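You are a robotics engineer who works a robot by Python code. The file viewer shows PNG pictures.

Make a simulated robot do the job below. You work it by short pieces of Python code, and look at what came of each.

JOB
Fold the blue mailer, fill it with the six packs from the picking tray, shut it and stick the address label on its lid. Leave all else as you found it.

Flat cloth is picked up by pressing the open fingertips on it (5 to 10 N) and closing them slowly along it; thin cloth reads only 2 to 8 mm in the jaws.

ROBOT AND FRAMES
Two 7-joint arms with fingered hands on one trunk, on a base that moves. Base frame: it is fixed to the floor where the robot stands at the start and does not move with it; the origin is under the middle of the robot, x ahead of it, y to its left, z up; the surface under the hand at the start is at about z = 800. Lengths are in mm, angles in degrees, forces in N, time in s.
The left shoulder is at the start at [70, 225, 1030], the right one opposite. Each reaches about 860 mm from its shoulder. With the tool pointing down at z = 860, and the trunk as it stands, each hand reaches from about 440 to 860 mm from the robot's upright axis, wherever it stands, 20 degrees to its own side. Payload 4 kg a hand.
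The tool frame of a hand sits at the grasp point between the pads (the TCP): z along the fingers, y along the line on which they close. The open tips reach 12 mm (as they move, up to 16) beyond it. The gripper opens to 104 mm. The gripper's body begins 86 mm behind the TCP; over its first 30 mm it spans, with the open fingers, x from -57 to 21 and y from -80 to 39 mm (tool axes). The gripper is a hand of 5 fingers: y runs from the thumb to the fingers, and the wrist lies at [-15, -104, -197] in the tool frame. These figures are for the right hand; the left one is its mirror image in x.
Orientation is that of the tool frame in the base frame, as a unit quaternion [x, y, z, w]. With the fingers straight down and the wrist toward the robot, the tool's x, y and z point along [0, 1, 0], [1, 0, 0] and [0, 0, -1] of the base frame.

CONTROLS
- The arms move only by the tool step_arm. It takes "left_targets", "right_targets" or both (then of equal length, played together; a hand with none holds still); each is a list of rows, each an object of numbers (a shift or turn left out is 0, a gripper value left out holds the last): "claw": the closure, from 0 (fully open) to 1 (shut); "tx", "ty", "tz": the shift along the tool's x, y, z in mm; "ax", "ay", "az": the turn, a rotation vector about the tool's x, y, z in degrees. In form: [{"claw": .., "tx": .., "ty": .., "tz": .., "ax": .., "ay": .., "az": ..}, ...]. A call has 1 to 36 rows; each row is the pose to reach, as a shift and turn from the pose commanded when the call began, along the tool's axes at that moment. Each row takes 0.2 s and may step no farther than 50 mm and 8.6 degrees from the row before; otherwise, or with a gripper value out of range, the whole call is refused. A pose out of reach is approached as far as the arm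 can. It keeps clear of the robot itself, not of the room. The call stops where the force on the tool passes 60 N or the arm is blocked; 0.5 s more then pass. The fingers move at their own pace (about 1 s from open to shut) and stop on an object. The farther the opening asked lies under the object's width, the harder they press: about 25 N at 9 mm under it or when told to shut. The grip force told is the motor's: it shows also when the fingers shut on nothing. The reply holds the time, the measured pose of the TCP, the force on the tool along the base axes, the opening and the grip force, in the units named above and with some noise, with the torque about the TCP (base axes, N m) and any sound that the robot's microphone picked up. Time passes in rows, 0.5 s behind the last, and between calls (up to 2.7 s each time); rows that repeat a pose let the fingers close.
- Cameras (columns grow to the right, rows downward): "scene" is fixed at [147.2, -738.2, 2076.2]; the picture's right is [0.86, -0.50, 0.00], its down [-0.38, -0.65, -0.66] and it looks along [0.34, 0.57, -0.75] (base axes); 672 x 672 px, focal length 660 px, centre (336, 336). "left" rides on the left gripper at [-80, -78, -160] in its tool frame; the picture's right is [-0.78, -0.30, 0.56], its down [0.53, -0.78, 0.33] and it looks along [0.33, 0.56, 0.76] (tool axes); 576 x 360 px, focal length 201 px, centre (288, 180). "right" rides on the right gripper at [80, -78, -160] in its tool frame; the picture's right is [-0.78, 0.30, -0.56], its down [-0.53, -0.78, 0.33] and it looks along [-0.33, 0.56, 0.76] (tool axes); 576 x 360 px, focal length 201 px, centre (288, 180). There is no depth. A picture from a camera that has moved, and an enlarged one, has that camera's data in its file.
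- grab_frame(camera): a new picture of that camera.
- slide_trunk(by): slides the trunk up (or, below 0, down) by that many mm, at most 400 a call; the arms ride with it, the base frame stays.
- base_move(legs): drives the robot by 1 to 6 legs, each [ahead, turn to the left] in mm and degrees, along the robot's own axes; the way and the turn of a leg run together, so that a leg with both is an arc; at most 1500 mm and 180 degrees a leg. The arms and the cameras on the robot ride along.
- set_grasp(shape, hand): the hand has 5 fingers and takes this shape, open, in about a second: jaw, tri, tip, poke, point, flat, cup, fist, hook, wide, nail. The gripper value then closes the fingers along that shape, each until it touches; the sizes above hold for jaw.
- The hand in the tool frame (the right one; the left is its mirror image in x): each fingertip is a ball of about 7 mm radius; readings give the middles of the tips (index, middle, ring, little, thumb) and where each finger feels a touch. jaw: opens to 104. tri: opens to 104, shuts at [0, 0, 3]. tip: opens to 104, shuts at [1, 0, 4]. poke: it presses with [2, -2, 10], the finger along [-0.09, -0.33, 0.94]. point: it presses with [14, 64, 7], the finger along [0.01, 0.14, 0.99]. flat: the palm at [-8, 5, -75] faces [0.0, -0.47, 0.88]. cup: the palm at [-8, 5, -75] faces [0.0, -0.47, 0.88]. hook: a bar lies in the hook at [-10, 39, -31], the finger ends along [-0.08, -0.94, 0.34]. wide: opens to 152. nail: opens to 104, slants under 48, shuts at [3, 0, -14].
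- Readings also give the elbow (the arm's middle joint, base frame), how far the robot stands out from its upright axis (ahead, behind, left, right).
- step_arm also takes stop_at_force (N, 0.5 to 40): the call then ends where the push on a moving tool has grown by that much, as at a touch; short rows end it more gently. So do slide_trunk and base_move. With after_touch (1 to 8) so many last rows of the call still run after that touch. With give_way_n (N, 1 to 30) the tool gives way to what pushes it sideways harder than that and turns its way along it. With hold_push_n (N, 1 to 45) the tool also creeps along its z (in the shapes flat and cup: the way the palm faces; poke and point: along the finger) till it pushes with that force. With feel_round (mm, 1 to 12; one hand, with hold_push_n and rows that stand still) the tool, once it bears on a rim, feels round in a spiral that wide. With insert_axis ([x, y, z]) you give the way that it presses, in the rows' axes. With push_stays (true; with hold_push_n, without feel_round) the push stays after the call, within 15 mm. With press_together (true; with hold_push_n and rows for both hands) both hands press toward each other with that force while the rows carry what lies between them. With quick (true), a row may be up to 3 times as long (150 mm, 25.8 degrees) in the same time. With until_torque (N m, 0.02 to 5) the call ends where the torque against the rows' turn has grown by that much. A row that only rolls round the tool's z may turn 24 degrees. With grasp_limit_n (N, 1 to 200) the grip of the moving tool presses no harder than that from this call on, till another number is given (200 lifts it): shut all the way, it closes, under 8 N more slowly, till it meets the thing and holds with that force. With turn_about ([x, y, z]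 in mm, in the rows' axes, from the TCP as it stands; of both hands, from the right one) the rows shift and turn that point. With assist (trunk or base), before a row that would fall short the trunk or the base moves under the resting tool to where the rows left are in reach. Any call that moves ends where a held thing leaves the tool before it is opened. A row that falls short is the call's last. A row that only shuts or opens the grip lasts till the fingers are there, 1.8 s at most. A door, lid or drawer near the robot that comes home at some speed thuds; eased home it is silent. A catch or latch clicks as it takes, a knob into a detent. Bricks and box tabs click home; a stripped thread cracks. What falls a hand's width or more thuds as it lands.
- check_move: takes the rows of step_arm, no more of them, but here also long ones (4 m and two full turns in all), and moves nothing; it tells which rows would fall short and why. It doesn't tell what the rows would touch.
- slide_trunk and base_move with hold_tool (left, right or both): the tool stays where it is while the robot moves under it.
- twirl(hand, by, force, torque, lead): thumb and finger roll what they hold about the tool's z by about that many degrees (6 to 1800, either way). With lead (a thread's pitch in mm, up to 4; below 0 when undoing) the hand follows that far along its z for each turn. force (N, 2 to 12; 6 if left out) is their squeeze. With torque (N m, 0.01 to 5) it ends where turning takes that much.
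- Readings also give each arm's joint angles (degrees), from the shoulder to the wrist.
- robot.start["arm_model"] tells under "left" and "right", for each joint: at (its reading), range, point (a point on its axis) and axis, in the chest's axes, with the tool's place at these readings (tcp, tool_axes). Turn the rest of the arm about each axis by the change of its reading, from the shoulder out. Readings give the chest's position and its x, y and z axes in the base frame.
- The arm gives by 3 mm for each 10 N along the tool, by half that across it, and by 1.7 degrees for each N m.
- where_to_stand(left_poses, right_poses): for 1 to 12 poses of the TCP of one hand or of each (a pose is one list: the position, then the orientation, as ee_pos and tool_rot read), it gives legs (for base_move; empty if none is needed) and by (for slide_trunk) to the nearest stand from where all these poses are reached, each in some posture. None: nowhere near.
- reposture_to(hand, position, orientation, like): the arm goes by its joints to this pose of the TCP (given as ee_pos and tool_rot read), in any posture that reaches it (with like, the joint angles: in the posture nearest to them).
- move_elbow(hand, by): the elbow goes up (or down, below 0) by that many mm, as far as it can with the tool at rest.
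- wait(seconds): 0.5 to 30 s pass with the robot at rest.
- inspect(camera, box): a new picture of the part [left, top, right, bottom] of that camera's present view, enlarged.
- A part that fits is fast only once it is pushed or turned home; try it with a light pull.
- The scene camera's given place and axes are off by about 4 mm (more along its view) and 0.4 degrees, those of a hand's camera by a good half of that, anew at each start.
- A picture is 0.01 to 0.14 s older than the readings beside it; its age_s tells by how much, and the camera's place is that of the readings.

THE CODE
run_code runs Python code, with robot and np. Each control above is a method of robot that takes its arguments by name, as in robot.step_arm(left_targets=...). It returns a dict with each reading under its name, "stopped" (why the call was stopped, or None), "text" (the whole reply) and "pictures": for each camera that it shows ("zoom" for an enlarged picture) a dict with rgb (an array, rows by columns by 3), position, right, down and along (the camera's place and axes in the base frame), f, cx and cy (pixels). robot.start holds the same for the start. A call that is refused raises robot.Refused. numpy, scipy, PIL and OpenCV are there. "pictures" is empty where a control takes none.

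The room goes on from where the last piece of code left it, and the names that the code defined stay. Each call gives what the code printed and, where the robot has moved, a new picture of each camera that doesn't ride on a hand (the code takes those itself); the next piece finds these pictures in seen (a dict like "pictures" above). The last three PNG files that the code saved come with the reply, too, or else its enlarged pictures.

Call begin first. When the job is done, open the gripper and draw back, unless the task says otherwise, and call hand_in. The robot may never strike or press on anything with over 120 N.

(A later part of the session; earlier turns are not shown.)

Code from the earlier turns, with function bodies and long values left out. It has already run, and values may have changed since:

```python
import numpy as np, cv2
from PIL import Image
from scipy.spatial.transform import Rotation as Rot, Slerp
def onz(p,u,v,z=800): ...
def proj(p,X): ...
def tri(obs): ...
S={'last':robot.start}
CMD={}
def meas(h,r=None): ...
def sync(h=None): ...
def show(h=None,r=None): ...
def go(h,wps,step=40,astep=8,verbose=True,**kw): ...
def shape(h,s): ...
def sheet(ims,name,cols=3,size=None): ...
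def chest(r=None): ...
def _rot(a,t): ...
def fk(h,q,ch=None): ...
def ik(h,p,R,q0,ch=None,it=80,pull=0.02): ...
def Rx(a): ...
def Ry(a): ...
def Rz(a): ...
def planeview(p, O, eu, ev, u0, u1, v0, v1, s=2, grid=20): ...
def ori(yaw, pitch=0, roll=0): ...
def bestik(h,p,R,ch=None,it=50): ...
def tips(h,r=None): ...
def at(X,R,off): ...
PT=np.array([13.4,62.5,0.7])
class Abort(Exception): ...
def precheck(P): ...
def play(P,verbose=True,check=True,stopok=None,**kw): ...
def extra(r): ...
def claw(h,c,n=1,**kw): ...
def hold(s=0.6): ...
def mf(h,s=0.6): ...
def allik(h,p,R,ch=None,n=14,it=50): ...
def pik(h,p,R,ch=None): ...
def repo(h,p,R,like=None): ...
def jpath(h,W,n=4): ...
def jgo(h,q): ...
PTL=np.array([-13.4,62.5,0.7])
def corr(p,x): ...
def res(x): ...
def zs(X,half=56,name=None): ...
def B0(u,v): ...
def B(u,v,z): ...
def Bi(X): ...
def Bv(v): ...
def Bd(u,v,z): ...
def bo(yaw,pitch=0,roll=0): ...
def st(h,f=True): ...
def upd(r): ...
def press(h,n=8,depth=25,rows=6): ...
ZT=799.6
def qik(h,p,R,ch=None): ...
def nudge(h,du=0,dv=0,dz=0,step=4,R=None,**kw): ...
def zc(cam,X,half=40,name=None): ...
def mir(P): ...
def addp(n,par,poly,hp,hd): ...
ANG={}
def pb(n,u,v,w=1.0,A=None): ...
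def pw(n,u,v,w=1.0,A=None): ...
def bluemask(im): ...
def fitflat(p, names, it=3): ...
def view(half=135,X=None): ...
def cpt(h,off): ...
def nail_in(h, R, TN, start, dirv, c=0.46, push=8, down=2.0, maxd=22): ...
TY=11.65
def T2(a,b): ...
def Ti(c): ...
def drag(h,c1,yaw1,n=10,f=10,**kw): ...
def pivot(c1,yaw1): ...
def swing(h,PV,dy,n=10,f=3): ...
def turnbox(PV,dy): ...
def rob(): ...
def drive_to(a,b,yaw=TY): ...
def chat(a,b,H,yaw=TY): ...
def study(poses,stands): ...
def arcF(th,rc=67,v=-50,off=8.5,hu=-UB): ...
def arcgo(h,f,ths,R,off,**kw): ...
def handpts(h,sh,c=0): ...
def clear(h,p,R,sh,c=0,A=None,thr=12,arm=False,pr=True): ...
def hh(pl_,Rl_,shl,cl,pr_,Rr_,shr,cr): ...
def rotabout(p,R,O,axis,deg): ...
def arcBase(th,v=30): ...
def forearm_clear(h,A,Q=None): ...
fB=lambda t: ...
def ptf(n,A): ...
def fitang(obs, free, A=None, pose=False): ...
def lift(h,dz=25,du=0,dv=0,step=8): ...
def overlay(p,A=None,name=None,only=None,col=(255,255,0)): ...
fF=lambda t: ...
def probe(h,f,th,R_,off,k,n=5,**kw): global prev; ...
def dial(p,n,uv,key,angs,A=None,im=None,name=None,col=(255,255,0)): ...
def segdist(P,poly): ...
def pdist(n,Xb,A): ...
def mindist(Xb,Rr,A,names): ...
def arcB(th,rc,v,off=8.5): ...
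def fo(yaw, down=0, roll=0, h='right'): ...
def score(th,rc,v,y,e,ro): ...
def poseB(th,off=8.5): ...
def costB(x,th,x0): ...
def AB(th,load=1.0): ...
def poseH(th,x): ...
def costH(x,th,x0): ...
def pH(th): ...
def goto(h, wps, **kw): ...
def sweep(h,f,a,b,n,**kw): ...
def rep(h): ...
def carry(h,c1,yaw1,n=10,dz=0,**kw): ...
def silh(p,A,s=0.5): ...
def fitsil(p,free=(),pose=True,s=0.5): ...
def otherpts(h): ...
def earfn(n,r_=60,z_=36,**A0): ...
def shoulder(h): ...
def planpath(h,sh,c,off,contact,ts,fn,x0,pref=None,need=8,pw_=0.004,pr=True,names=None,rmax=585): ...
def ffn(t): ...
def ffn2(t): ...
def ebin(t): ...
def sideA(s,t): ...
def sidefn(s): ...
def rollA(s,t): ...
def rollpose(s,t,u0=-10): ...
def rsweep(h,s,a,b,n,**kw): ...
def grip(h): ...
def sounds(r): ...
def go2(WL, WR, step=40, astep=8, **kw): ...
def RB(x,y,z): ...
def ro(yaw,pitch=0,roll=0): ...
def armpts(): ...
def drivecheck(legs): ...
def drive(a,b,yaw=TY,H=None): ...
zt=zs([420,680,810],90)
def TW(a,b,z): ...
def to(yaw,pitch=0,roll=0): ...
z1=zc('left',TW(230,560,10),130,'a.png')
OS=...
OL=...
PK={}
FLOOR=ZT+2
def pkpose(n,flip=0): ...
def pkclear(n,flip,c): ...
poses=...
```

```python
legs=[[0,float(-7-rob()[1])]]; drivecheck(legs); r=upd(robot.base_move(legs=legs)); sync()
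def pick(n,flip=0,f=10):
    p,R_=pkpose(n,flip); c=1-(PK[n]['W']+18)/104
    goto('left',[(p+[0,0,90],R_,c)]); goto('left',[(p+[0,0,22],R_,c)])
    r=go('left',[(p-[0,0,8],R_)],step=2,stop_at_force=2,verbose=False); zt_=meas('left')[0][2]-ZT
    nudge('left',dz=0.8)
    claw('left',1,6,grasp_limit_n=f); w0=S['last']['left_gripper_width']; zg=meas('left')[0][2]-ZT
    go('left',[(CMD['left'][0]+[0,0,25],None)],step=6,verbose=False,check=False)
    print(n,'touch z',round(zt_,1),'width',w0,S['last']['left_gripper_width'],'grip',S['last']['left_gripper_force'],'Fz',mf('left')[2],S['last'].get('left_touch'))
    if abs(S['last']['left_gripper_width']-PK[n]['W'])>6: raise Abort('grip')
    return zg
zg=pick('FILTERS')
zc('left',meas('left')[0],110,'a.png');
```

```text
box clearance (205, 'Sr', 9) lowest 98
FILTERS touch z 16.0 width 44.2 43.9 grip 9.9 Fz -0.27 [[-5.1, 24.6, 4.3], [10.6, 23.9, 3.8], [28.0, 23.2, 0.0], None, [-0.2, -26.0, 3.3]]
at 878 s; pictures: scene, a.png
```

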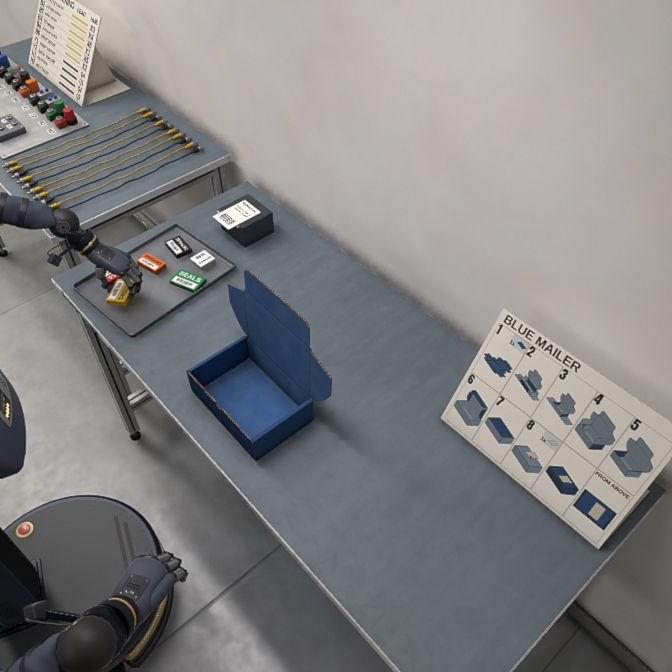

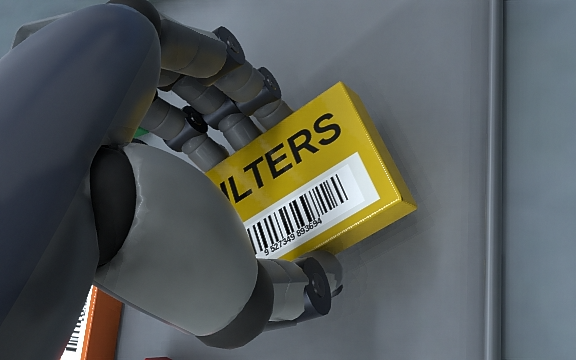

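```python
def place(n,v,ztcp,u=-3):
    R_=bo(0); p=B(u,v,0)-R_.apply([2,0,0])
    go('left',[(np.r_[CMD['left'][0][:2],ZT+135],None),(B(-50,230,140),bo(-10)),(p+Bd(-12,0,135),R_)],verbose=False)
    goto('left',[(p+[0,0,ztcp+14],R_)],step=20)
    r=go('left',[(p+[0,0,ztcp-8],R_)],step=2,stop_at_force=2,verbose=False); zz=meas('left')[0][2]-ZT
    print(n,'set down at',round(zz,1),'expected',round(ztcp,1),'stopped' if r['stopped'] else 'NO TOUCH',S['last']['left_gripper_width'])
    if not r['stopped']: raise Abort('no touch')
    claw('left',1-(PK[n]['W']+16)/104,4,stopok=True); sync('left')
    go('left',[(CMD['left'][0]+[0,0,20],None)],step=8,verbose=False,check=False,stopok=True)
    goto('left',[(p+Bd(-12,0,130),R_),(B(-50,250,140),bo(-10))])
    return zz
z_a=place('FILTERS',-48,zg-2)
z=view(70,B(0,0,30)); overlay(z,name='a.png',only=['F','Sl','Sr']);
```

```text
FILTERS set down at 16.6 expected 15.6 stopped 43.2
at 892 s; pictures: scene, a.png
```

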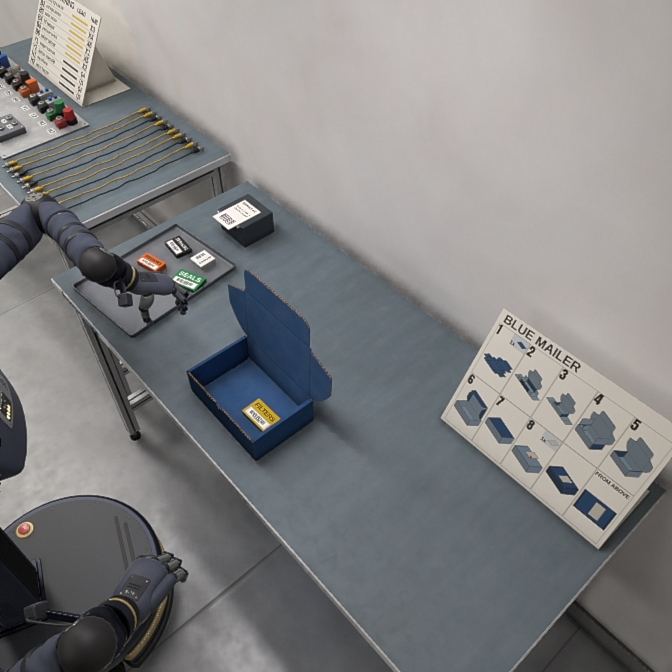

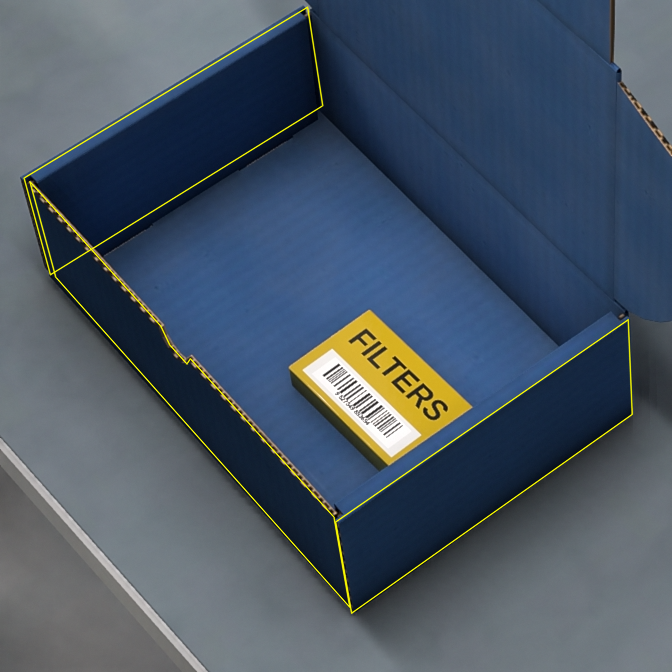

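```python
k=PK['FUSES']; k['L'],k['W']=k['W'],k['L']; k['yaw']+=90; del PK['FILTERS']
print(pkclear('FUSES',0,1-87/104))
zg=pick('FUSES'); z_b=place('FUSES',-48,zg-2+14.5); del PK['FUSES']
PK['BEARINGS']['yaw']+=90
zg=pick('BEARINGS'); z_c=place('BEARINGS',-48,zg-2+14.5+12); del PK['BEARINGS']
z=view(70,B(0,0,30)); Image.fromarray(z['rgb']).save('a.png')
```

```text
[('SENSORS', 'midM', 7)]
FUSES touch z 16.2 width 65.9 65.5 grip 10.4 Fz -0.54 [[-6.6, 34.7, 4.6], [10.5, 35.0, 4.5], None, None, [-0.2, -35.4, 3.0]]
FUSES set down at 32.6 expected 30.1 stopped 64.5
BEARINGS touch z 23.4 width 43.5 43.3 grip 9.7 Fz -0.73 [[-5.7, 22.5, 4.9], [11.0, 23.0, 4.2], None, None, [1.6, -27.1, 2.4]]
Traceback (most recent call last):
  File "code117", line 5, in <module>
    zg=pick('BEARINGS'); z_c=place('BEARINGS',-48,zg-2+14.5+12); del PK['BEARINGS']
  File "code115", line 10, in pick
    if abs(S['last']['left_gripper_width']-PK[n]['W'])>6: raise Abort('grip')
                                                          ^^^^^^^^^^^^^^^^^^^
Abort: grip
at 931 s; pictures: scene
```

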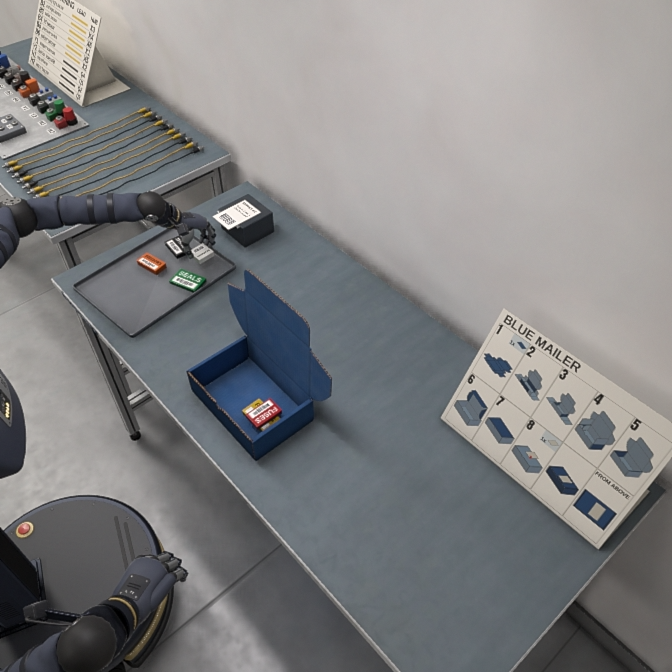

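```python
st('left'); zc('left',meas('left')[0],100,'a.png'); z=zs(meas('left')[0],40,'b.png')
```

```text
L tcp [184.2 490.2  47.2] idx [212.7 486.1  44.1] mid [211.6 502.4  42. ] thb [152.2 489.4  43.9] F [ 0.3  0.5 -0.4] touch [[-6.4, 22.2, 3.9], [10.8, 22.4, 5.2], None, None, [1.5, -27.0, 2.5]]
at 932 s; pictures: scene, a.png, b.png
```

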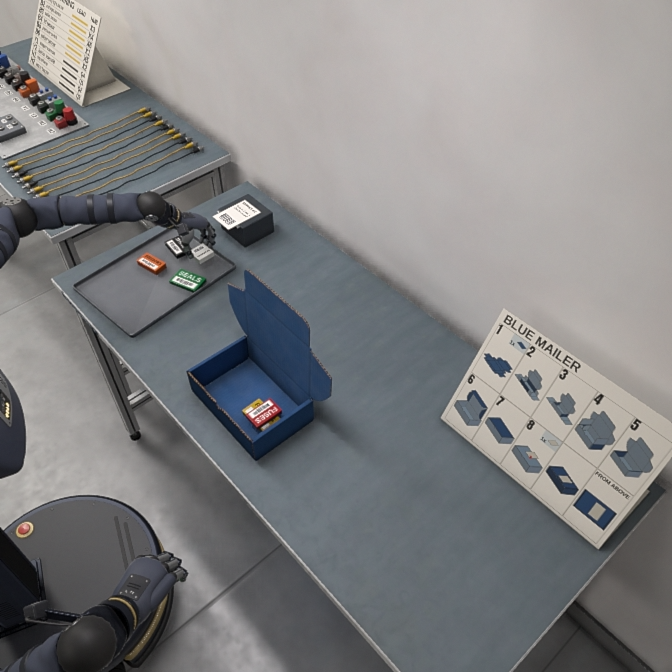

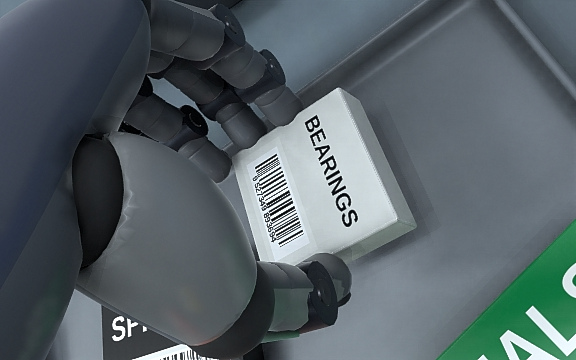

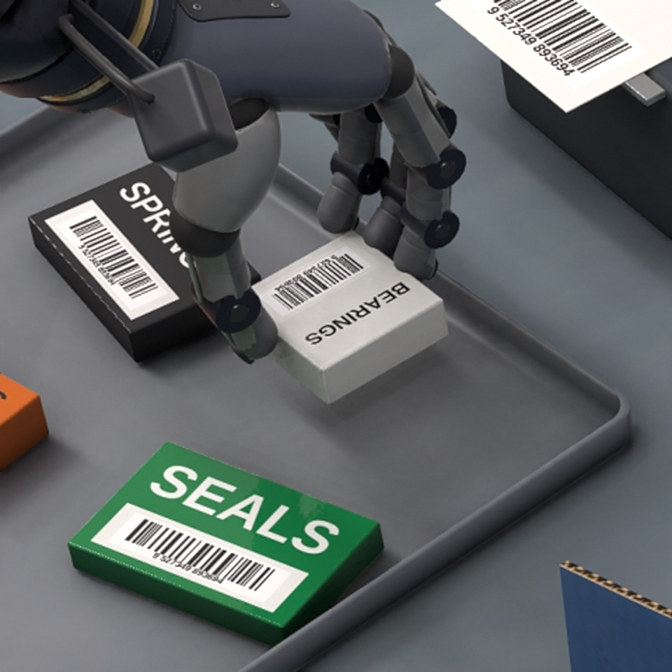

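```python
R_=CMD['left'][1]; p=TW(170,520,0)
go('left',[(CMD['left'][0]+[0,0,10],None),(p+[0,0,55],R_),(p+[0,0,33],R_)],step=15,verbose=False)
r=go('left',[(p+[0,0,12],R_)],step=2,stop_at_force=2,verbose=False); print(meas('left')[0][2]-ZT)
claw('left',1-68/104,4,stopok=True); sync('left'); pm=meas('left')[0]
lift('left',30)
PK['BEARINGS']['c']=np.r_[(pm+R_.apply([2,0,0]))[:2],ZT+17]
zg=pick('BEARINGS'); z_c=place('BEARINGS',-48,zg-2+16.5+12.5); del PK['BEARINGS']
z=view(70,B(0,0,30)); Image.fromarray(z['rgb']).save('a.png')
```

```text
22.699999999999932
BEARINGS touch z 16.5 width 43.4 43.3 grip 10.6 Fz -0.76 [[-6.8, 24.0, 4.6], [11.8, 23.3, 4.3], [21.7, 24.1, 0.5], None, [0.3, -26.5, 3.1]]
Traceback (most recent call last):
  File "code119", line 7, in <module>
    zg=pick('BEARINGS'); z_c=place('BEARINGS',-48,zg-2+16.5+12.5); del PK['BEARINGS']
  File "code115", line 10, in pick
    if abs(S['last']['left_gripper_width']-PK[n]['W'])>6: raise Abort('grip')
                                                          ^^^^^^^^^^^^^^^^^^^
Abort: grip
at 951 s; pictures: scene
```

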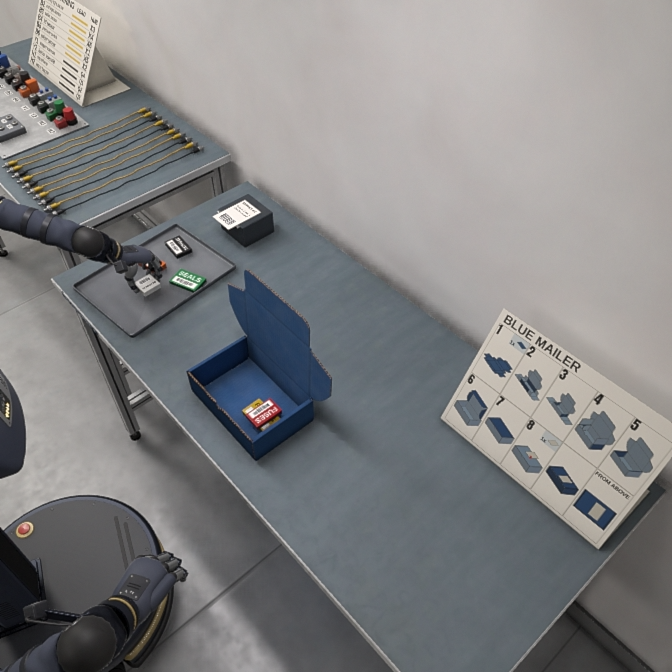

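```python
z_c=place('BEARINGS',-48,17.5-2+16.5+12.5); del PK['BEARINGS']
a=view(70,B(0,0,30))['rgb']
print(pkclear('SEALS',0,1-72/104))
try: zg=pick('SEALS')
finally:
    b=zs(meas('left')[0],40)['rgb']; sheet([a,b],'a.png',2)
```

```text
BEARINGS set down at 45.5 expected 44.5 stopped 42.1
[]
  !! off left [-5.  -1.2 -1.7] 0.4
SEALS touch z 16.6 width 48.6 48.2 grip 9.9 Fz -0.51 [[-5.7, 25.2, 4.5], [11.2, 24.1, 4.1], [27.6, 23.8, 0.2], None, [0.0, -29.6, 2.9]]
Traceback (most recent call last):
  File "code120", line 4, in <module>
    try: zg=pick('SEALS')
            ~~~~^^^^^^^^^
  File "code115", line 10, in pick
    if abs(S['last']['left_gripper_width']-PK[n]['W'])>6: raise Abort('grip')
                                                          ^^^^^^^^^^^^^^^^^^^
Abort: grip
at 978 s; pictures: scene, a.png
```

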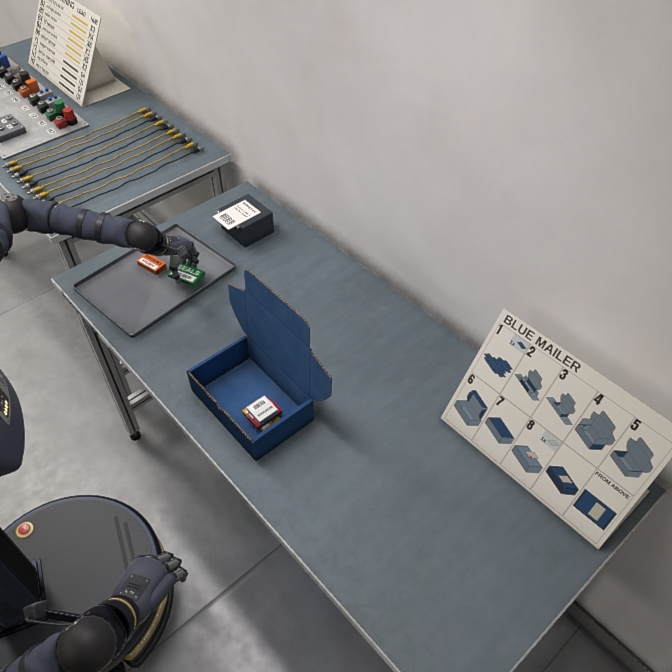

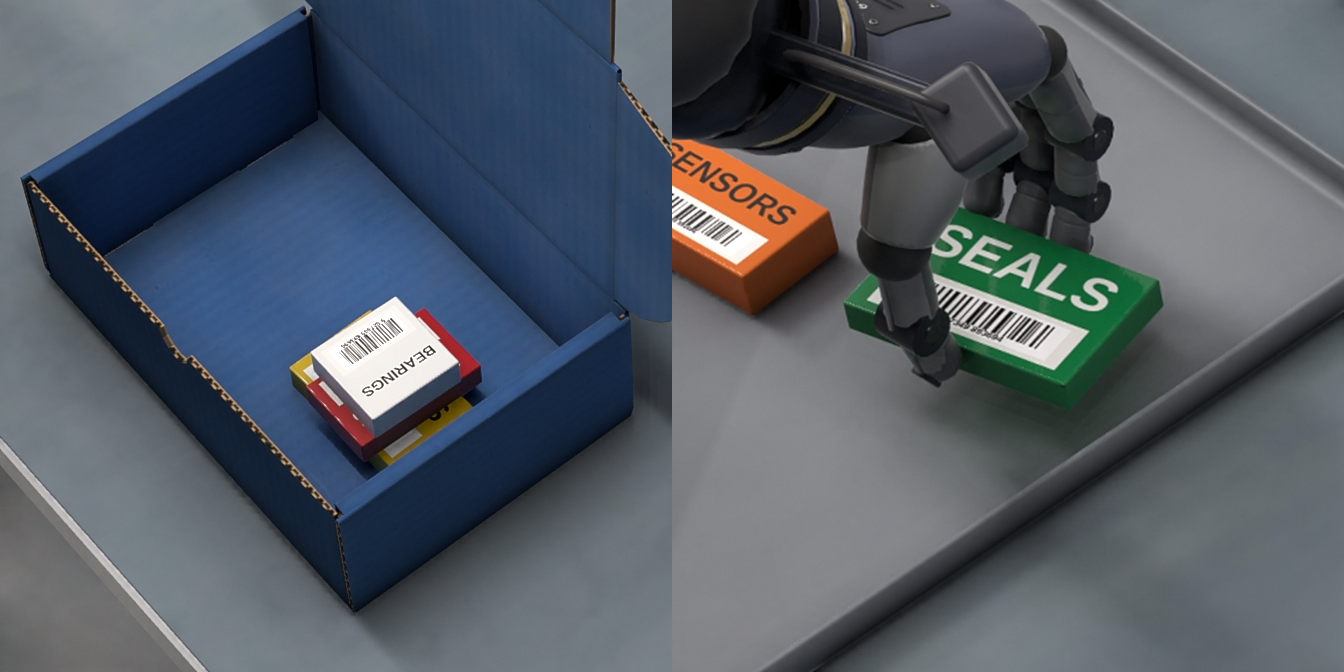

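```python
def pick(n,flip=0,f=10):
    p,R_=pkpose(n,flip); c=1-(PK[n]['W']+18)/104
    goto('left',[(p+[0,0,90],R_,c)]); goto('left',[(p+[0,0,22],R_,c)])
    r=go('left',[(p-[0,0,8],R_)],step=2,stop_at_force=2,verbose=False); zt_=meas('left')[0][2]-ZT
    if zt_>20: raise Abort('early touch %.1f'%zt_)
    nudge('left',dz=0.8)
    claw('left',1,6,grasp_limit_n=f); w0=S['last']['left_gripper_width']; zg=meas('left')[0][2]-ZT
    go('left',[(CMD['left'][0]+[0,0,25],None)],step=6,verbose=False,check=False)
    print(n,'touch z',round(zt_,1),'width',w0,S['last']['left_gripper_width'],'grip',S['last']['left_gripper_force'],'Fz',mf('left')[2],S['last'].get('left_touch'))
    if abs(S['last']['left_gripper_width']-PK[n]['W'])>8: raise Abort('grip')
    return zg
z_a=place('SEALS',46,16); del PK['SEALS']
zg=pick('SPRINGS'); z_b=place('SPRINGS',46,zg-2+11); del PK['SPRINGS']
zg=pick('SENSORS'); z_c=place('SENSORS',46,zg-2+11+12.5); del PK['SENSORS']
z=view(70,B(0,0,30)); Image.fromarray(z['rgb']).save('a.png')
```

```text
SEALS set down at 15.9 expected 16 stopped 47.9
SPRINGS touch z 15.8 width 43.8 43.3 grip 10.2 Fz -0.07 [[-5.3, 22.9, 4.4], [11.5, 21.4, 3.8], None, None, [-0.3, -27.2, 2.4]]
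SPRINGS set down at 27.6 expected 25.3 stopped 42.7
SENSORS touch z 16.3 width 34.8 35.1 grip 9.9 Fz -0.83 [[-5.9, 19.2, 3.8], [11.4, 17.7, 3.7], [26.4, 17.6, -0.4], None, [0.3, -21.9, 3.0]]
SENSORS set down at 41.3 expected 38.8 stopped 33.6
at 1043 s; pictures: scene, a.png
```

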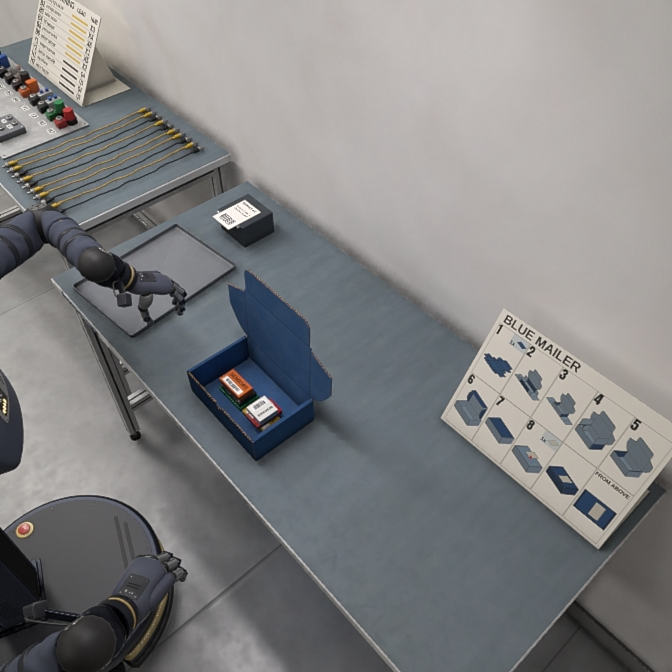

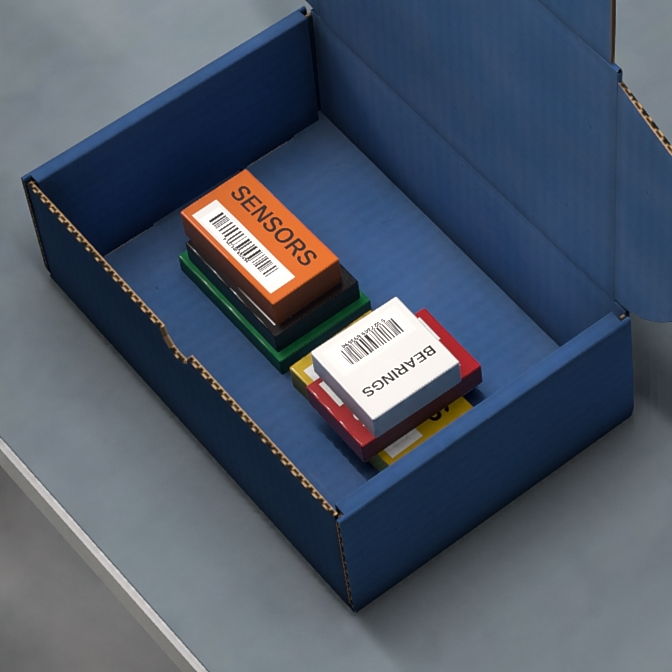

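```python
claw('left',0.4,2,grasp_limit_n=200)
z=view(120,B(30,0,110)); fitsil(z,['B'])
goto('left',[(RB(380,300,1000),ro(-30,10))])
def sideR(sg,slope=15): return bo(0,0,0)*Ry(-sg*(90-slope)) if False else Rot.from_rotvec(Bd(1,0,0)*np.radians(-sg*(90-slope)))*bo(0)
Rs=sideR(1); print(Bv(Rs.apply([0,0,1])),Bv(Rs.apply([1,0,0])))
pSup=pw('Wl',292,131)
print(Bi(pSup)); clear('left',pSup,Rs,'jaw',0.95,{'T':118},thr=12); clear('left',pSup,Rs,'jaw',0.6,{'T':0},thr=12)
Rt=bo(60,10)
poses=[('left',pSup,Rs),('right',at(pw('T',379,80,-7),Rt,PT),Rt),('right',at(pw('T',379,80,-7,dict(ANG,T=115)),Rt,PT),Rt),('right',B(-3,0,13),bo(0)),('left',B(-3,0,13),bo(0)),('left',at(pw('Wl',205,160,-7),bo(-80,10),PTL),bo(-80,10))]
study(poses,[(-400,42,1130),(-360,42,1160),(-360,100,1200),(-330,60,1200)])
```

```text
fit [431.4 131.1] 10.35 table [154.   41.3] {'B': 88.0} 2375
[ 0.  -1.  -0.3] [-0.   0.3 -1. ]
[ 89.1 131.  211.1]
[('L', 'idxD', 3.8), ('Wl', 'thbD', -1.1)]
[]
(-400, 42, 1130) [57, 44, 47, 31, 33, 37]
(-360, 42, 1160) [48, 50, 37, 28, 30, 43]
(-360, 100, 1200) [49, 52, 34, 34, 31, 45]
(-330, 60, 1200) [43, 46, 29, 28, 28, 46]
at 1046 s; pictures: scene, 1221_zoom.png
```

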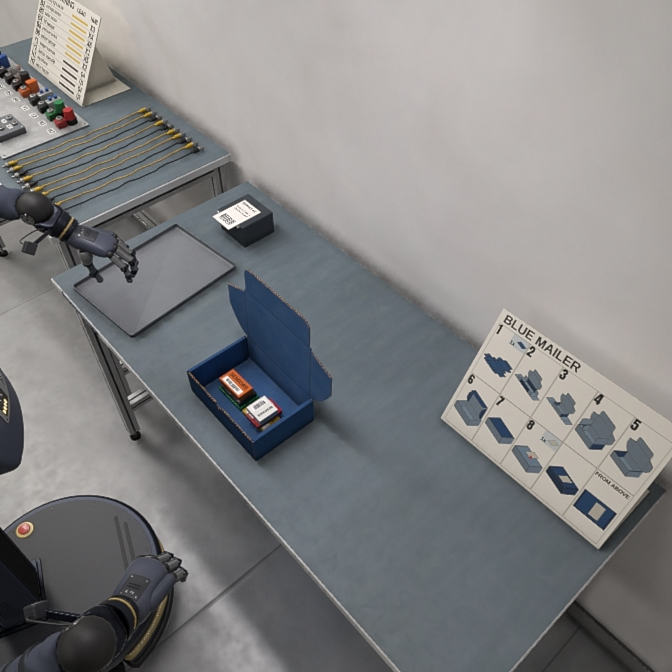

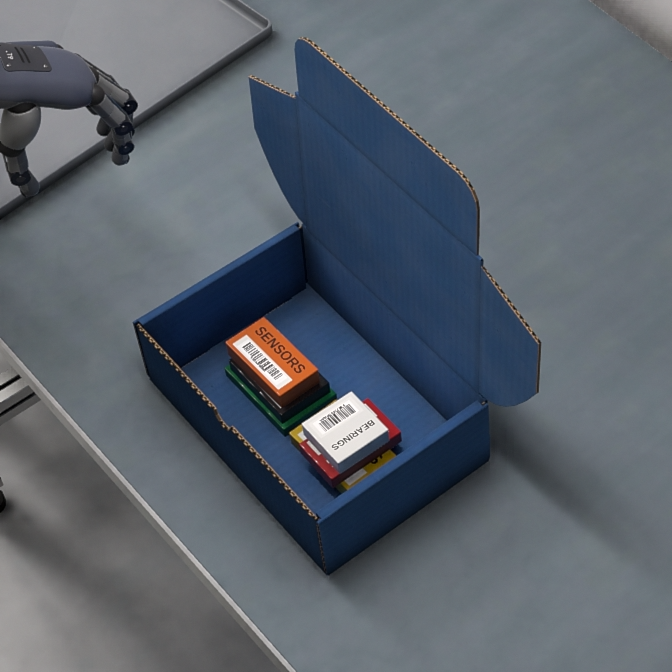

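```python
drive(-385,60,TY,1170)
z=view(120,B(30,0,110)); fitsil(z,['B'])
pSup=pw('Wl',292,130); dz_=Rs.apply([0,0,1]); Rs=sideR(1)
goto('left',[(B(-20,330,230),bo(-30,0,0),0.55),(pSup-dz_*110,Rs,0.55)]); show('left'); print('elbow',Bi(S['last']['left_elbow']))
goto('left',[(pSup,Rs,0.55)],step=15)
claw('left',1,6,grasp_limit_n=15); st('left'); grip('left')
shape('right','point')
z=view(120,B(30,30,150)); overlay(z,name='a.png',only=['F','L','T','Wl','Wr']);
```

```text
box clearance (54, 'T', -76) lowest 101
stand [-386.3   62.7] 11.8 1169.8
fit [431.8 131.4] 10.39 table [154.5  41.5] {'B': 88.1} 2420
L p [ 475.9  379.4 1040.9] F [-0.6 -0.5  0.1] w 46.5 g 0.1 J [48, 54, -42, 82, 127, -42, 18]
elbow [-315.1  497.   243.3]
L tcp [ 87.4 130.  212.5] idx [ 88.9 125.5 216. ] mid [ 91.8 130.3 201. ] thb [ 77.  126.9 212.3] F [0.5 0.3 1.2] touch [[-4.9, -1.5, 4.3], [11.1, -2.3, 2.9], [27.2, -3.4, 1.5], [42.7, -3.1, -11.8], [-0.3, -5.0, 3.7]]
  width 0.0 grip 14.8
at 1065 s; pictures: scene, a.png
```

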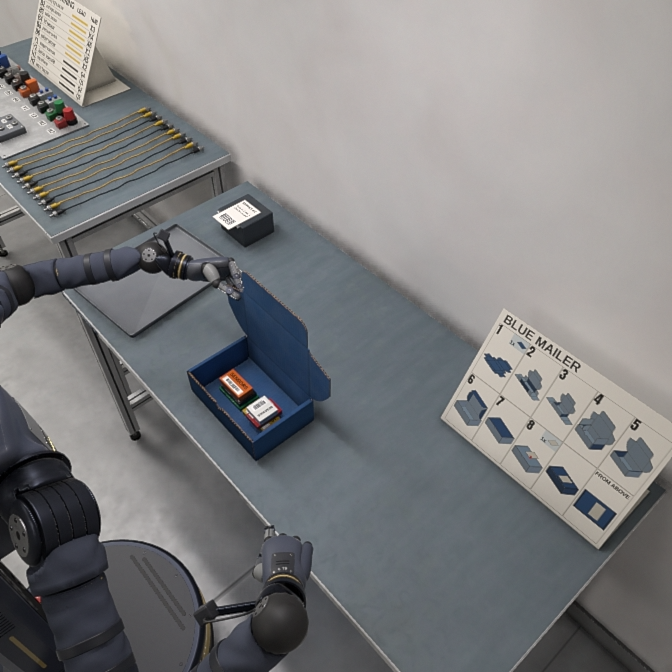

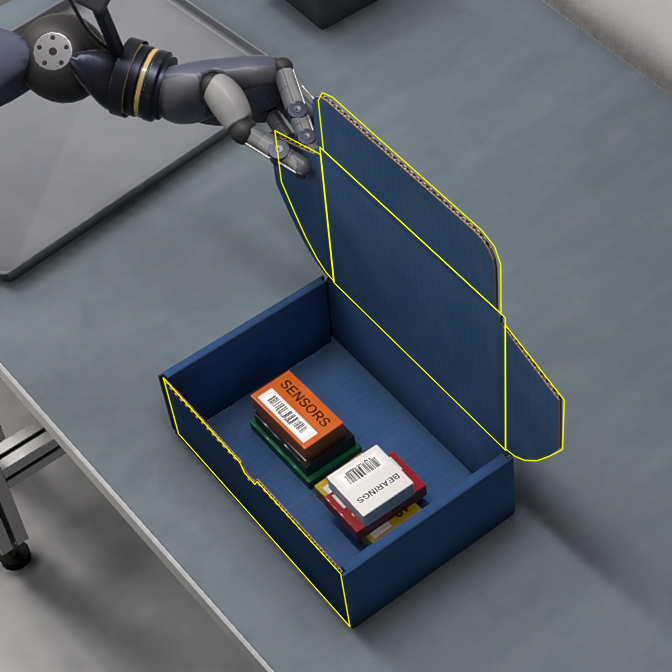

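```python
ANG['B']=88.5; ANG['L']=0.8
def tfn(t):
    A=dict(ANG,T=t); return pw('T',377,68,-7,A),A
pT=planpath('right','point',0,PT,['idxD','idxM'],[-16,10,35,60,90,118],tfn,[55,5,0])
p0,R0,_=pT(-16)
goto('right',[(B(-120,-250,250),bo(50,5)),(B(-20,-100,370),R0),(p0+[0,0,45],R0),(p0,R0)]); rep('right')
sweep('right',pT,-16,30,7); rep('right')
sweep('right',pT,30,60,6); rep('right')
z=view(120,B(30,30,150)); overlay(z,{'T':58},name='a.png',only=['F','L','T','Wl','Wr']);
```

```text
-16 [56.7 -6.7 14.5] min midM 7.4 contact -2.5 hand 80 [-65, 146, 72, 63, 134, -64, -14] 587
10 [55.8 -2.1  8.2] min midM 10.2 contact -0.5 hand 82 [-65, 146, 74, 77, 123, -55, -6] 536
35 [55.4  0.7  4.7] min thbP 13.2 contact -0.5 hand 83 [-65, 146, 73, 87, 116, -49, 1] 494
60 [55.   3.2  2.8] min thbP 16.8 contact -0.5 hand 81 [-62, 146, 68, 96, 111, -41, 8] 459
90 [54.9  3.5  2. ] min thbP 24.3 contact -0.5 hand 73 [-63, 146, 65, 101, 104, -37, 14] 441
118 [54.9  4.   1.5] min midP 22.9 contact -0.5 hand 64 [-65, 146, 64, 101, 99, -33, 16] 438
Traceback (most recent call last):
  File "code124", line 6, in <module>
    goto('right',[(B(-120,-250,250),bo(50,5)),(B(-20,-100,370),R0),(p0+[0,0,45],R0),(p0,R0)]); rep('right')
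    ~~~~^^^^^^^^^^^^^^^^^^^^^^^^^^^^^^^^^^^^^^^^^^^^^^^^^^^^^^^^^^^^^^^^^^^^^^^^^^^^^^^^^^^^^
  File "code62", line 3, in goto
    kw.setdefault('verbose',False); r=go(h,wps,**kw); tgt=CMD[h]
                                      ~~^^^^^^^^^^^^
  File "code5", line 70, in go
    return play({h:mkrows(h,wps,step,astep)},verbose=verbose,**kw)
  File "code15", line 14, in play
    if not ok: raise Abort('precheck: '+t)
               ^^^^^^^^^^^^^^^^^^^^^^^^^^^
Abort: precheck: right hand would fall short: row 14, 15, 16, 17, 18 (row 14: joint 1, 2 at its end (1 is at the shoulder); short by 29.0 mm and 0.0 degrees; another posture of the arm reaches the last pose; with assist the robot looks for a place from which the rows are in reach)
right fingertips at the last pose, as now bent (base frame): [[528.0, 222.0, 1093.0], [534.0, 146.0, 1145.0], [549.0, 138.0, 1146.0], [561.0, 132.0, 1148.0], [519.0, 195.0, 1123.0]]
at 1065 s; pictures: scene
```

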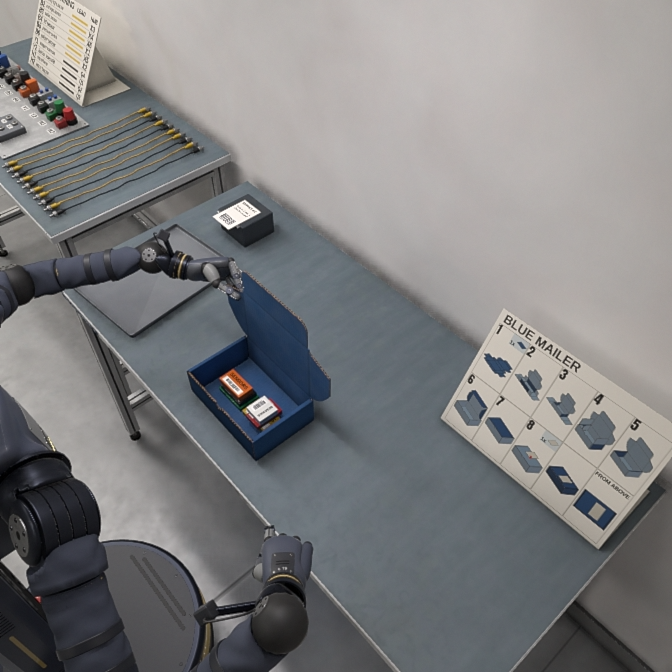

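```python
show('right'); print(Bi(meas('right')[0]))
goto('right',[(B(-190,-300,300),bo(50,5))]); show('right')
q,e,m,pts=ik('right',B(-170,-280,320),bo(50,5),[80,65,-70,106,85,-60,0]); print(q,e,m,Bi(pts[3]))
r=repo('right',B(-170,-280,320),bo(50,5),like=q); st('left')
```

```text
R p [ 282.2 -331.7 1007.1] F [ 0.6 -0.6  0. ] w 0.2 g 0.1 J [-26, 50, 65, 118, 107, -100, -43]
[-230.7 -428.5  207.5]
R p [ 298.7 -197.2 1100.5] F [ 0.3  0.3 -0.3] w 96.1 g 0.0 J [-19, 76, 55, 131, 112, -84, -10]
[ 85.4  95.  -56.  128.6 117.5 -71.  -10.8] 1.2749736591484934e-13 15.377710790972088 [-469.4 -546.8  383.6]
R p [ 315.5 -175.3 1119.8] F [ 0.1  0.  -0.7] w 96.1 g 0.0 J [71, 96, -41, 128, 119, -71, -12]
  > left_touch: [[-8.2, 0.3, 5.0], [11.1, -0.5, 3.6], [26.7, -2.5, 0.5], -, [-0.6, -3.1, 3.0]]
L tcp [ 89.6 131.4 212.2] idx [ 94.4 125.1 217.9] mid [ 94.  131.7 200.7] thb [ 81.5 128.7 211.4] F [ 0.   0.7 -0.1] touch [[-7.9, -0.1, 4.5], [10.3, -0.9, 3.1], [27.3, -2.3, 0.4], None, [-0.7, -3.5, 2.0]]
at 1071 s; pictures: scene
```

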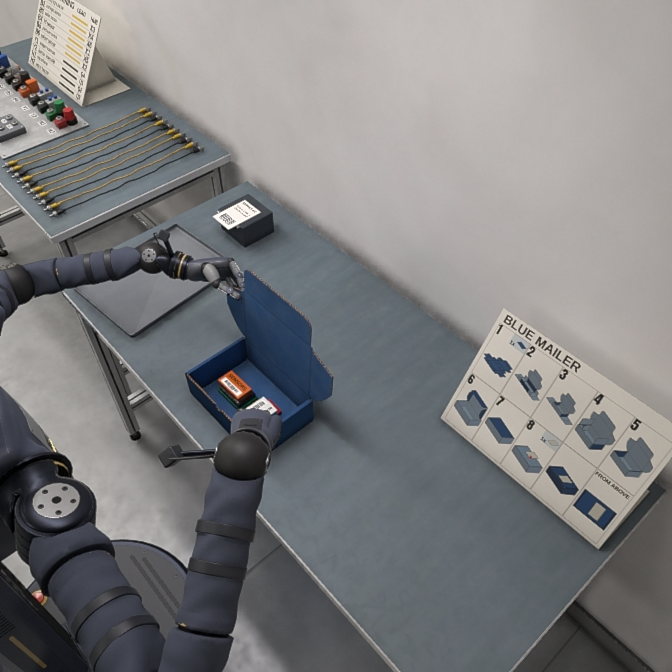

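```python
sync(); goto('right',[(B(-150,-330,330),bo(50,5))])
z=view(120,B(30,0,110)); fitsil(z,['B','L']); a=overlay(z,only=['F','L','T','Wl','Wr','Sr']); st('left')
pT=planpath('right','point',0,PT,['idxD','idxM'],[-16,10,35,60,90,118],tfn,[55,5,0])
p0,R0,_=pT(-16)
goto('right',[(B(-20,-100,370),R0),(p0+[0,0,45],R0),(p0,R0)]); rep('right')
sweep('right',pT,-16,30,7); rep('right')
sweep('right',pT,30,60,6); rep('right')
z=view(120,B(30,30,150)); b=overlay(z,{'T':58},only=['F','L','T','Wl','Wr']); sheet([a,b],'a.png',2)
```

```text
fit [429.1 130.7] 11.98 table [151.6  41.3] {'B': 88.0, 'L': -1.3} 3792
L tcp [ 96.  129.  212.3] idx [100.6 122.6 218. ] mid [100.4 129.2 200.8] thb [ 87.8 126.6 211.5] F [-0.2  0.2  0.2] touch [[-7.7, 0.2, 5.2], [10.8, -1.2, 3.9], [27.5, -2.5, -0.3], None, [-0.3, -3.3, 2.3]]
-16 [56.6 -5.5 12.4] min midM 7.1 contact -3.4 hand 78 [91, 13, -64, 54, 94, -84, -11] 589
10 [55.8 -1.1  7.4] min midM 9.0 contact -0.5 hand 81 [89, 20, -63, 72, 90, -79, -3] 541
35 [55.5  1.7  4.2] min thbD 12.3 contact -0.5 hand 82 [86, 25, -63, 85, 86, -76, 3] 500
60 [55.1  3.3  2.3] min thbP 16.2 contact -0.5 hand 81 [84, 28, -64, 94, 82, -73, 8] 468
90 [55.   3.7  1.5] min thbP 23.6 contact -0.5 hand 74 [80, 30, -64, 99, 78, -71, 11] 447
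118 [54.7  4.6  0.7] min midP 23.8 contact -0.5 hand 65 [76, 31, -64, 101, 74, -69, 11] 439
r [ 98.3   8.2 294. ] F [ 0.1 -0.   0.3] |F| 0.3 [] | other [0.1 0.4 0.1] [ 96.  129.2 212.4]
r [ 51.9   7.3 292.5] F [ 4.2 -0.9  1.9] |F| 4.7 [0] | other [-5.   0.7  0.5] [ 92.  129.  212.4]
r [ 26.9  10.2 274.9] F [ 2.9 -1.   3.9] |F| 5.0 [0] | other [-4.8 -0.4 -0.2] [ 91.6 127.3 212.3]
at 1081 s; pictures: scene, a.png
```

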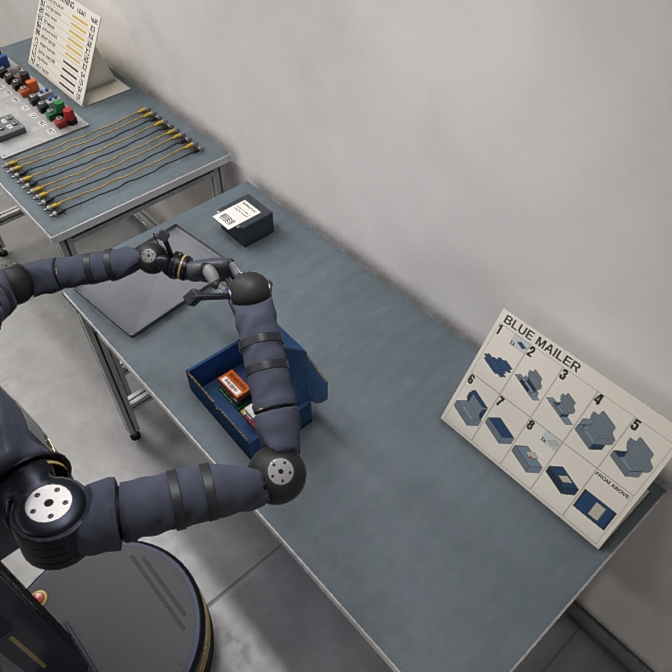

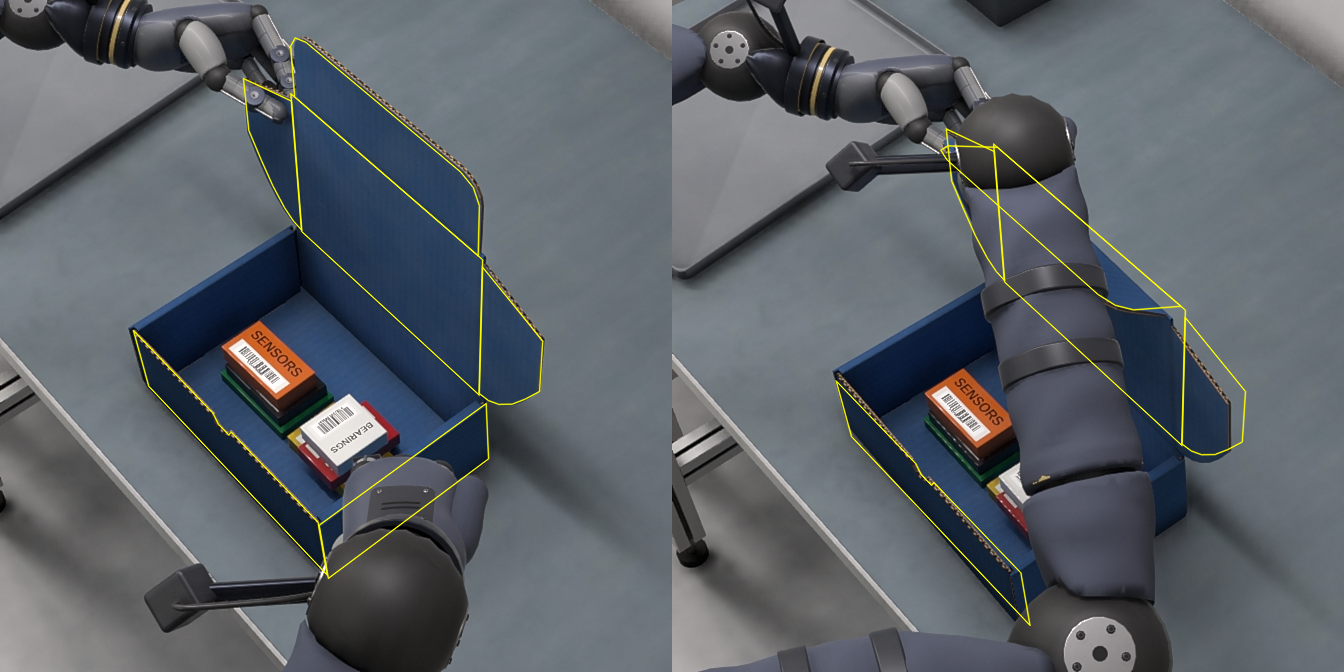

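```python
def pT2(t):
    p,R_,A=pT(t); return p+Bd(np.interp(t,[60,80,100,120],[0,-6,-4,0]),0,0),R_,A
sweep('right',pT2,60,90,6); rep('right')
sweep('right',pT2,90,114,5); rep('right')
a=overlay(view(120,B(30,30,150)),{'T':112},only=['F','L','T','Wl','Wr']); hold(4); rep('right')
sweep('right',pT2,114,50,12); rep('right')
sync('right'); goto('right',[(CMD['right'][0]+[0,0,40],None),(B(-150,-330,340),bo(50,5))])
z=view(120,B(30,30,150)); ANG['T']=85; fitsil(z,['B','L','T']); b=overlay(z,only=['F','L','T','Wl','Wr','Sr']); sheet([a,b],'a.png',2)
```

```text
r [  8.2   9.9 248.7] F [ 2.8 -0.   3.3] |F| 4.3 [0] | other [-3.5 -0.6 -0.1] [ 91.8 127.3 211.9]
r [ 10.5  11.9 223.6] F [ 0.1 -0.1  3.9] |F| 3.9 [0] | other [-1.3 -2.   0.1] [ 94.7 127.7 212.3]
r [ 10.9  10.2 222.8] F [0.1 0.3 3. ] |F| 3.0 [0] | other [-0.7 -1.1  0.3] [ 93.8 129.4 210.3]
r [ 31.6   9.2 279.8] F [ 0.2 -0.1 -0.1] |F| 0.3 [] | other [ 0.5 -0.1  0.2] [ 94.5 129.9 212.2]
fit [429.  133.9] 9.61 table [152.2  44.5] {'B': 87.6, 'L': 0.2, 'T': 83.5} 3815
at 1098 s; pictures: scene, a.png
```

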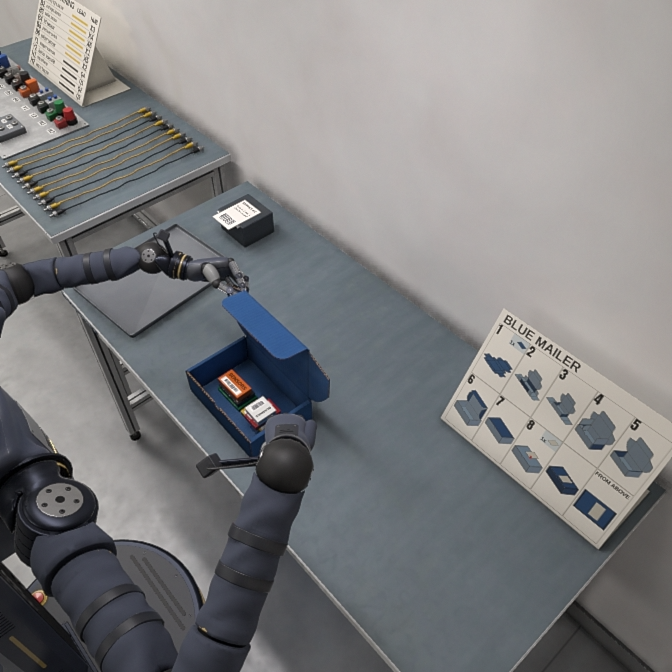

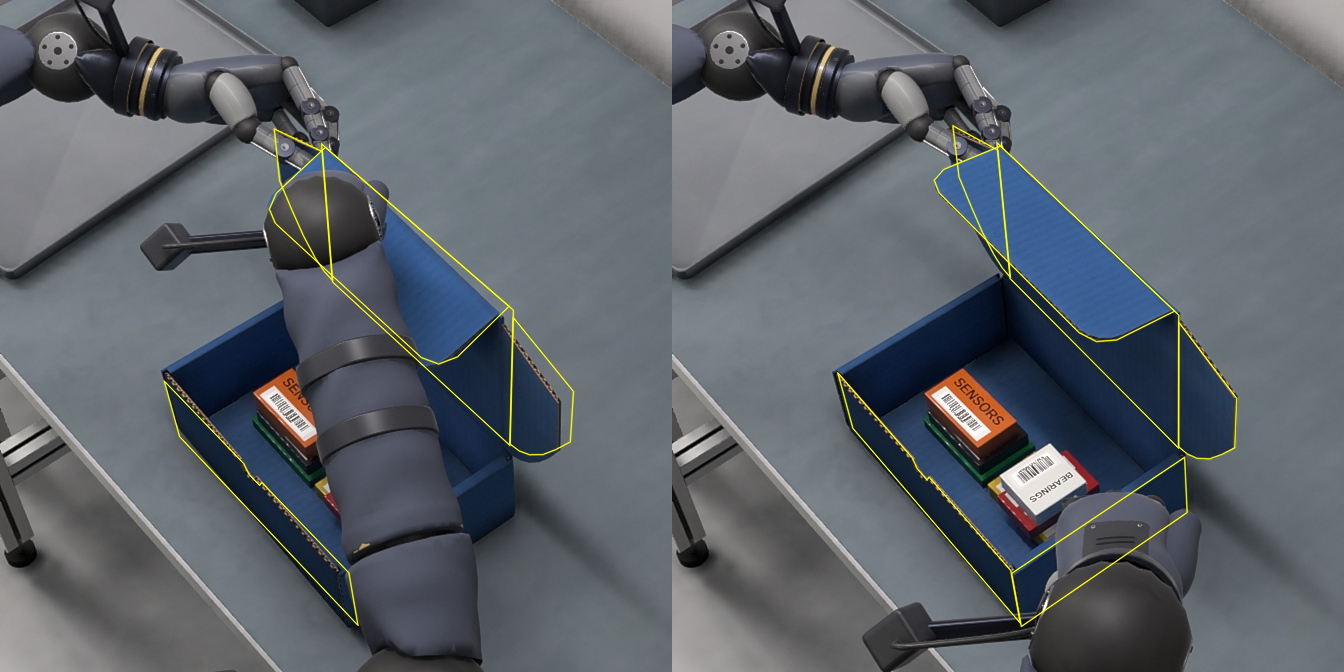

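```python
claw('left',0.55,4,grasp_limit_n=200,stopok=True); sync('left')
go('left',[(CMD['left'][0]-dz_*110,None)],step=20,verbose=False,stopok=True); sync('left')
goto('left',[(B(20,300,190),bo(-70,10))]); shape('left','point'); shape('right','jaw')
z=view(120,B(30,30,150)); fitsil(z,['B','L','T'])
R_=bo(0)
for p in [B(-75,0,135),B(-3,0,108),B(-3,0,13)]: clear('right',p,R_,'jaw',0.05,thr=25)
def holdin(h):
    R_=bo(0); s_=-1 if h=='right' else 1
    goto(h,[(B(-130,s_*120,190),bo(-15*s_),0.05),(B(-75,0,135),R_),(B(-3,0,108),R_)]); goto(h,[(B(-3,0,26),R_)],step=15); press(h,20)
holdin('right')
def wingfn(n):
    s_=1 if n[-1]=='l' else -1; L0=ANG['L']
    def fn(t):
        al=11*np.clip(t/30,0,1)*np.clip(np.cos(np.radians(t))/0.87,0,1)
        A=dict(ANG,L=L0+al); A[n]=t; uu=np.interp(t,[50,100],[212,235]); vv=np.interp(t,[50,100],[161,169])
        return pw(n,uu,s_*vv,-7,A),A
    return fn
pW=planpath('left','point',0,PTL,['idxD','idxM'],[-22,0,25,50,75,100,120],wingfn('Wl'),[-85,20,0],rmax=600)
```

```text
fit [429.  133.4] 10.17 table [152.1  44.1] {'B': 88.4, 'L': -0.5, 'T': 80.5} 3745
[]
[('L', 'midP', 17.9)]
[('base', 'midD', 0.1), ('F', 'thbD', 13.1), ('B', 'midP', 14.7), ('table', 'midD', 2.1)]
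R tcp [-4.4 -0.8 12.7] idx [52.7  4.8 11.3] mid [ 53.5 -12.1  10.8] thb [-61.4  -0.9   8.7] F [-5.2 -2.2 21.4] touch [None, [-8.2, 58.3, 12.1], None, None, [3.0, -61.5, 8.1]]
-22 [-56.4  43.7  31.1] min idxP 15.9 contact -5.8 hand 114 [25, 46, -38, 98, 69, -6, -41] 451
0 [-46.6  42.5  43.1] min idxP 16.5 contact -5.8 hand 81 [6, 25, -18, 110, -3, -20, -2] 399
25 [-29.7  45.3  55.3] min idxP 16.5 contact -5.8 hand 43 [2, 15, -31, 111, -70, -45, 40] 395
50 [-26.2  38.9  66. ] min thenar 7.5 contact -6.7 hand 24 [11, 18, -48, 109, -72, -70, 33] 405
75 [-53.2  34.1  37.8] min idxP 7.9 contact -0.5 hand 63 [10, 44, -27, 123, 10, -30, 4] 343
100 [-65.6  28.3  22.5] min idxP 22.2 contact -0.5 hand 81 [37, 57, -46, 112, 76, -28, -33] 394
120 [-73.5  24.8  13.1] min idxP 24.6 contact -0.5 hand 86 [43, 47, -41, 98, 96, -50, -52] 450
at 1118 s; pictures: scene, 1283_zoom.png
```

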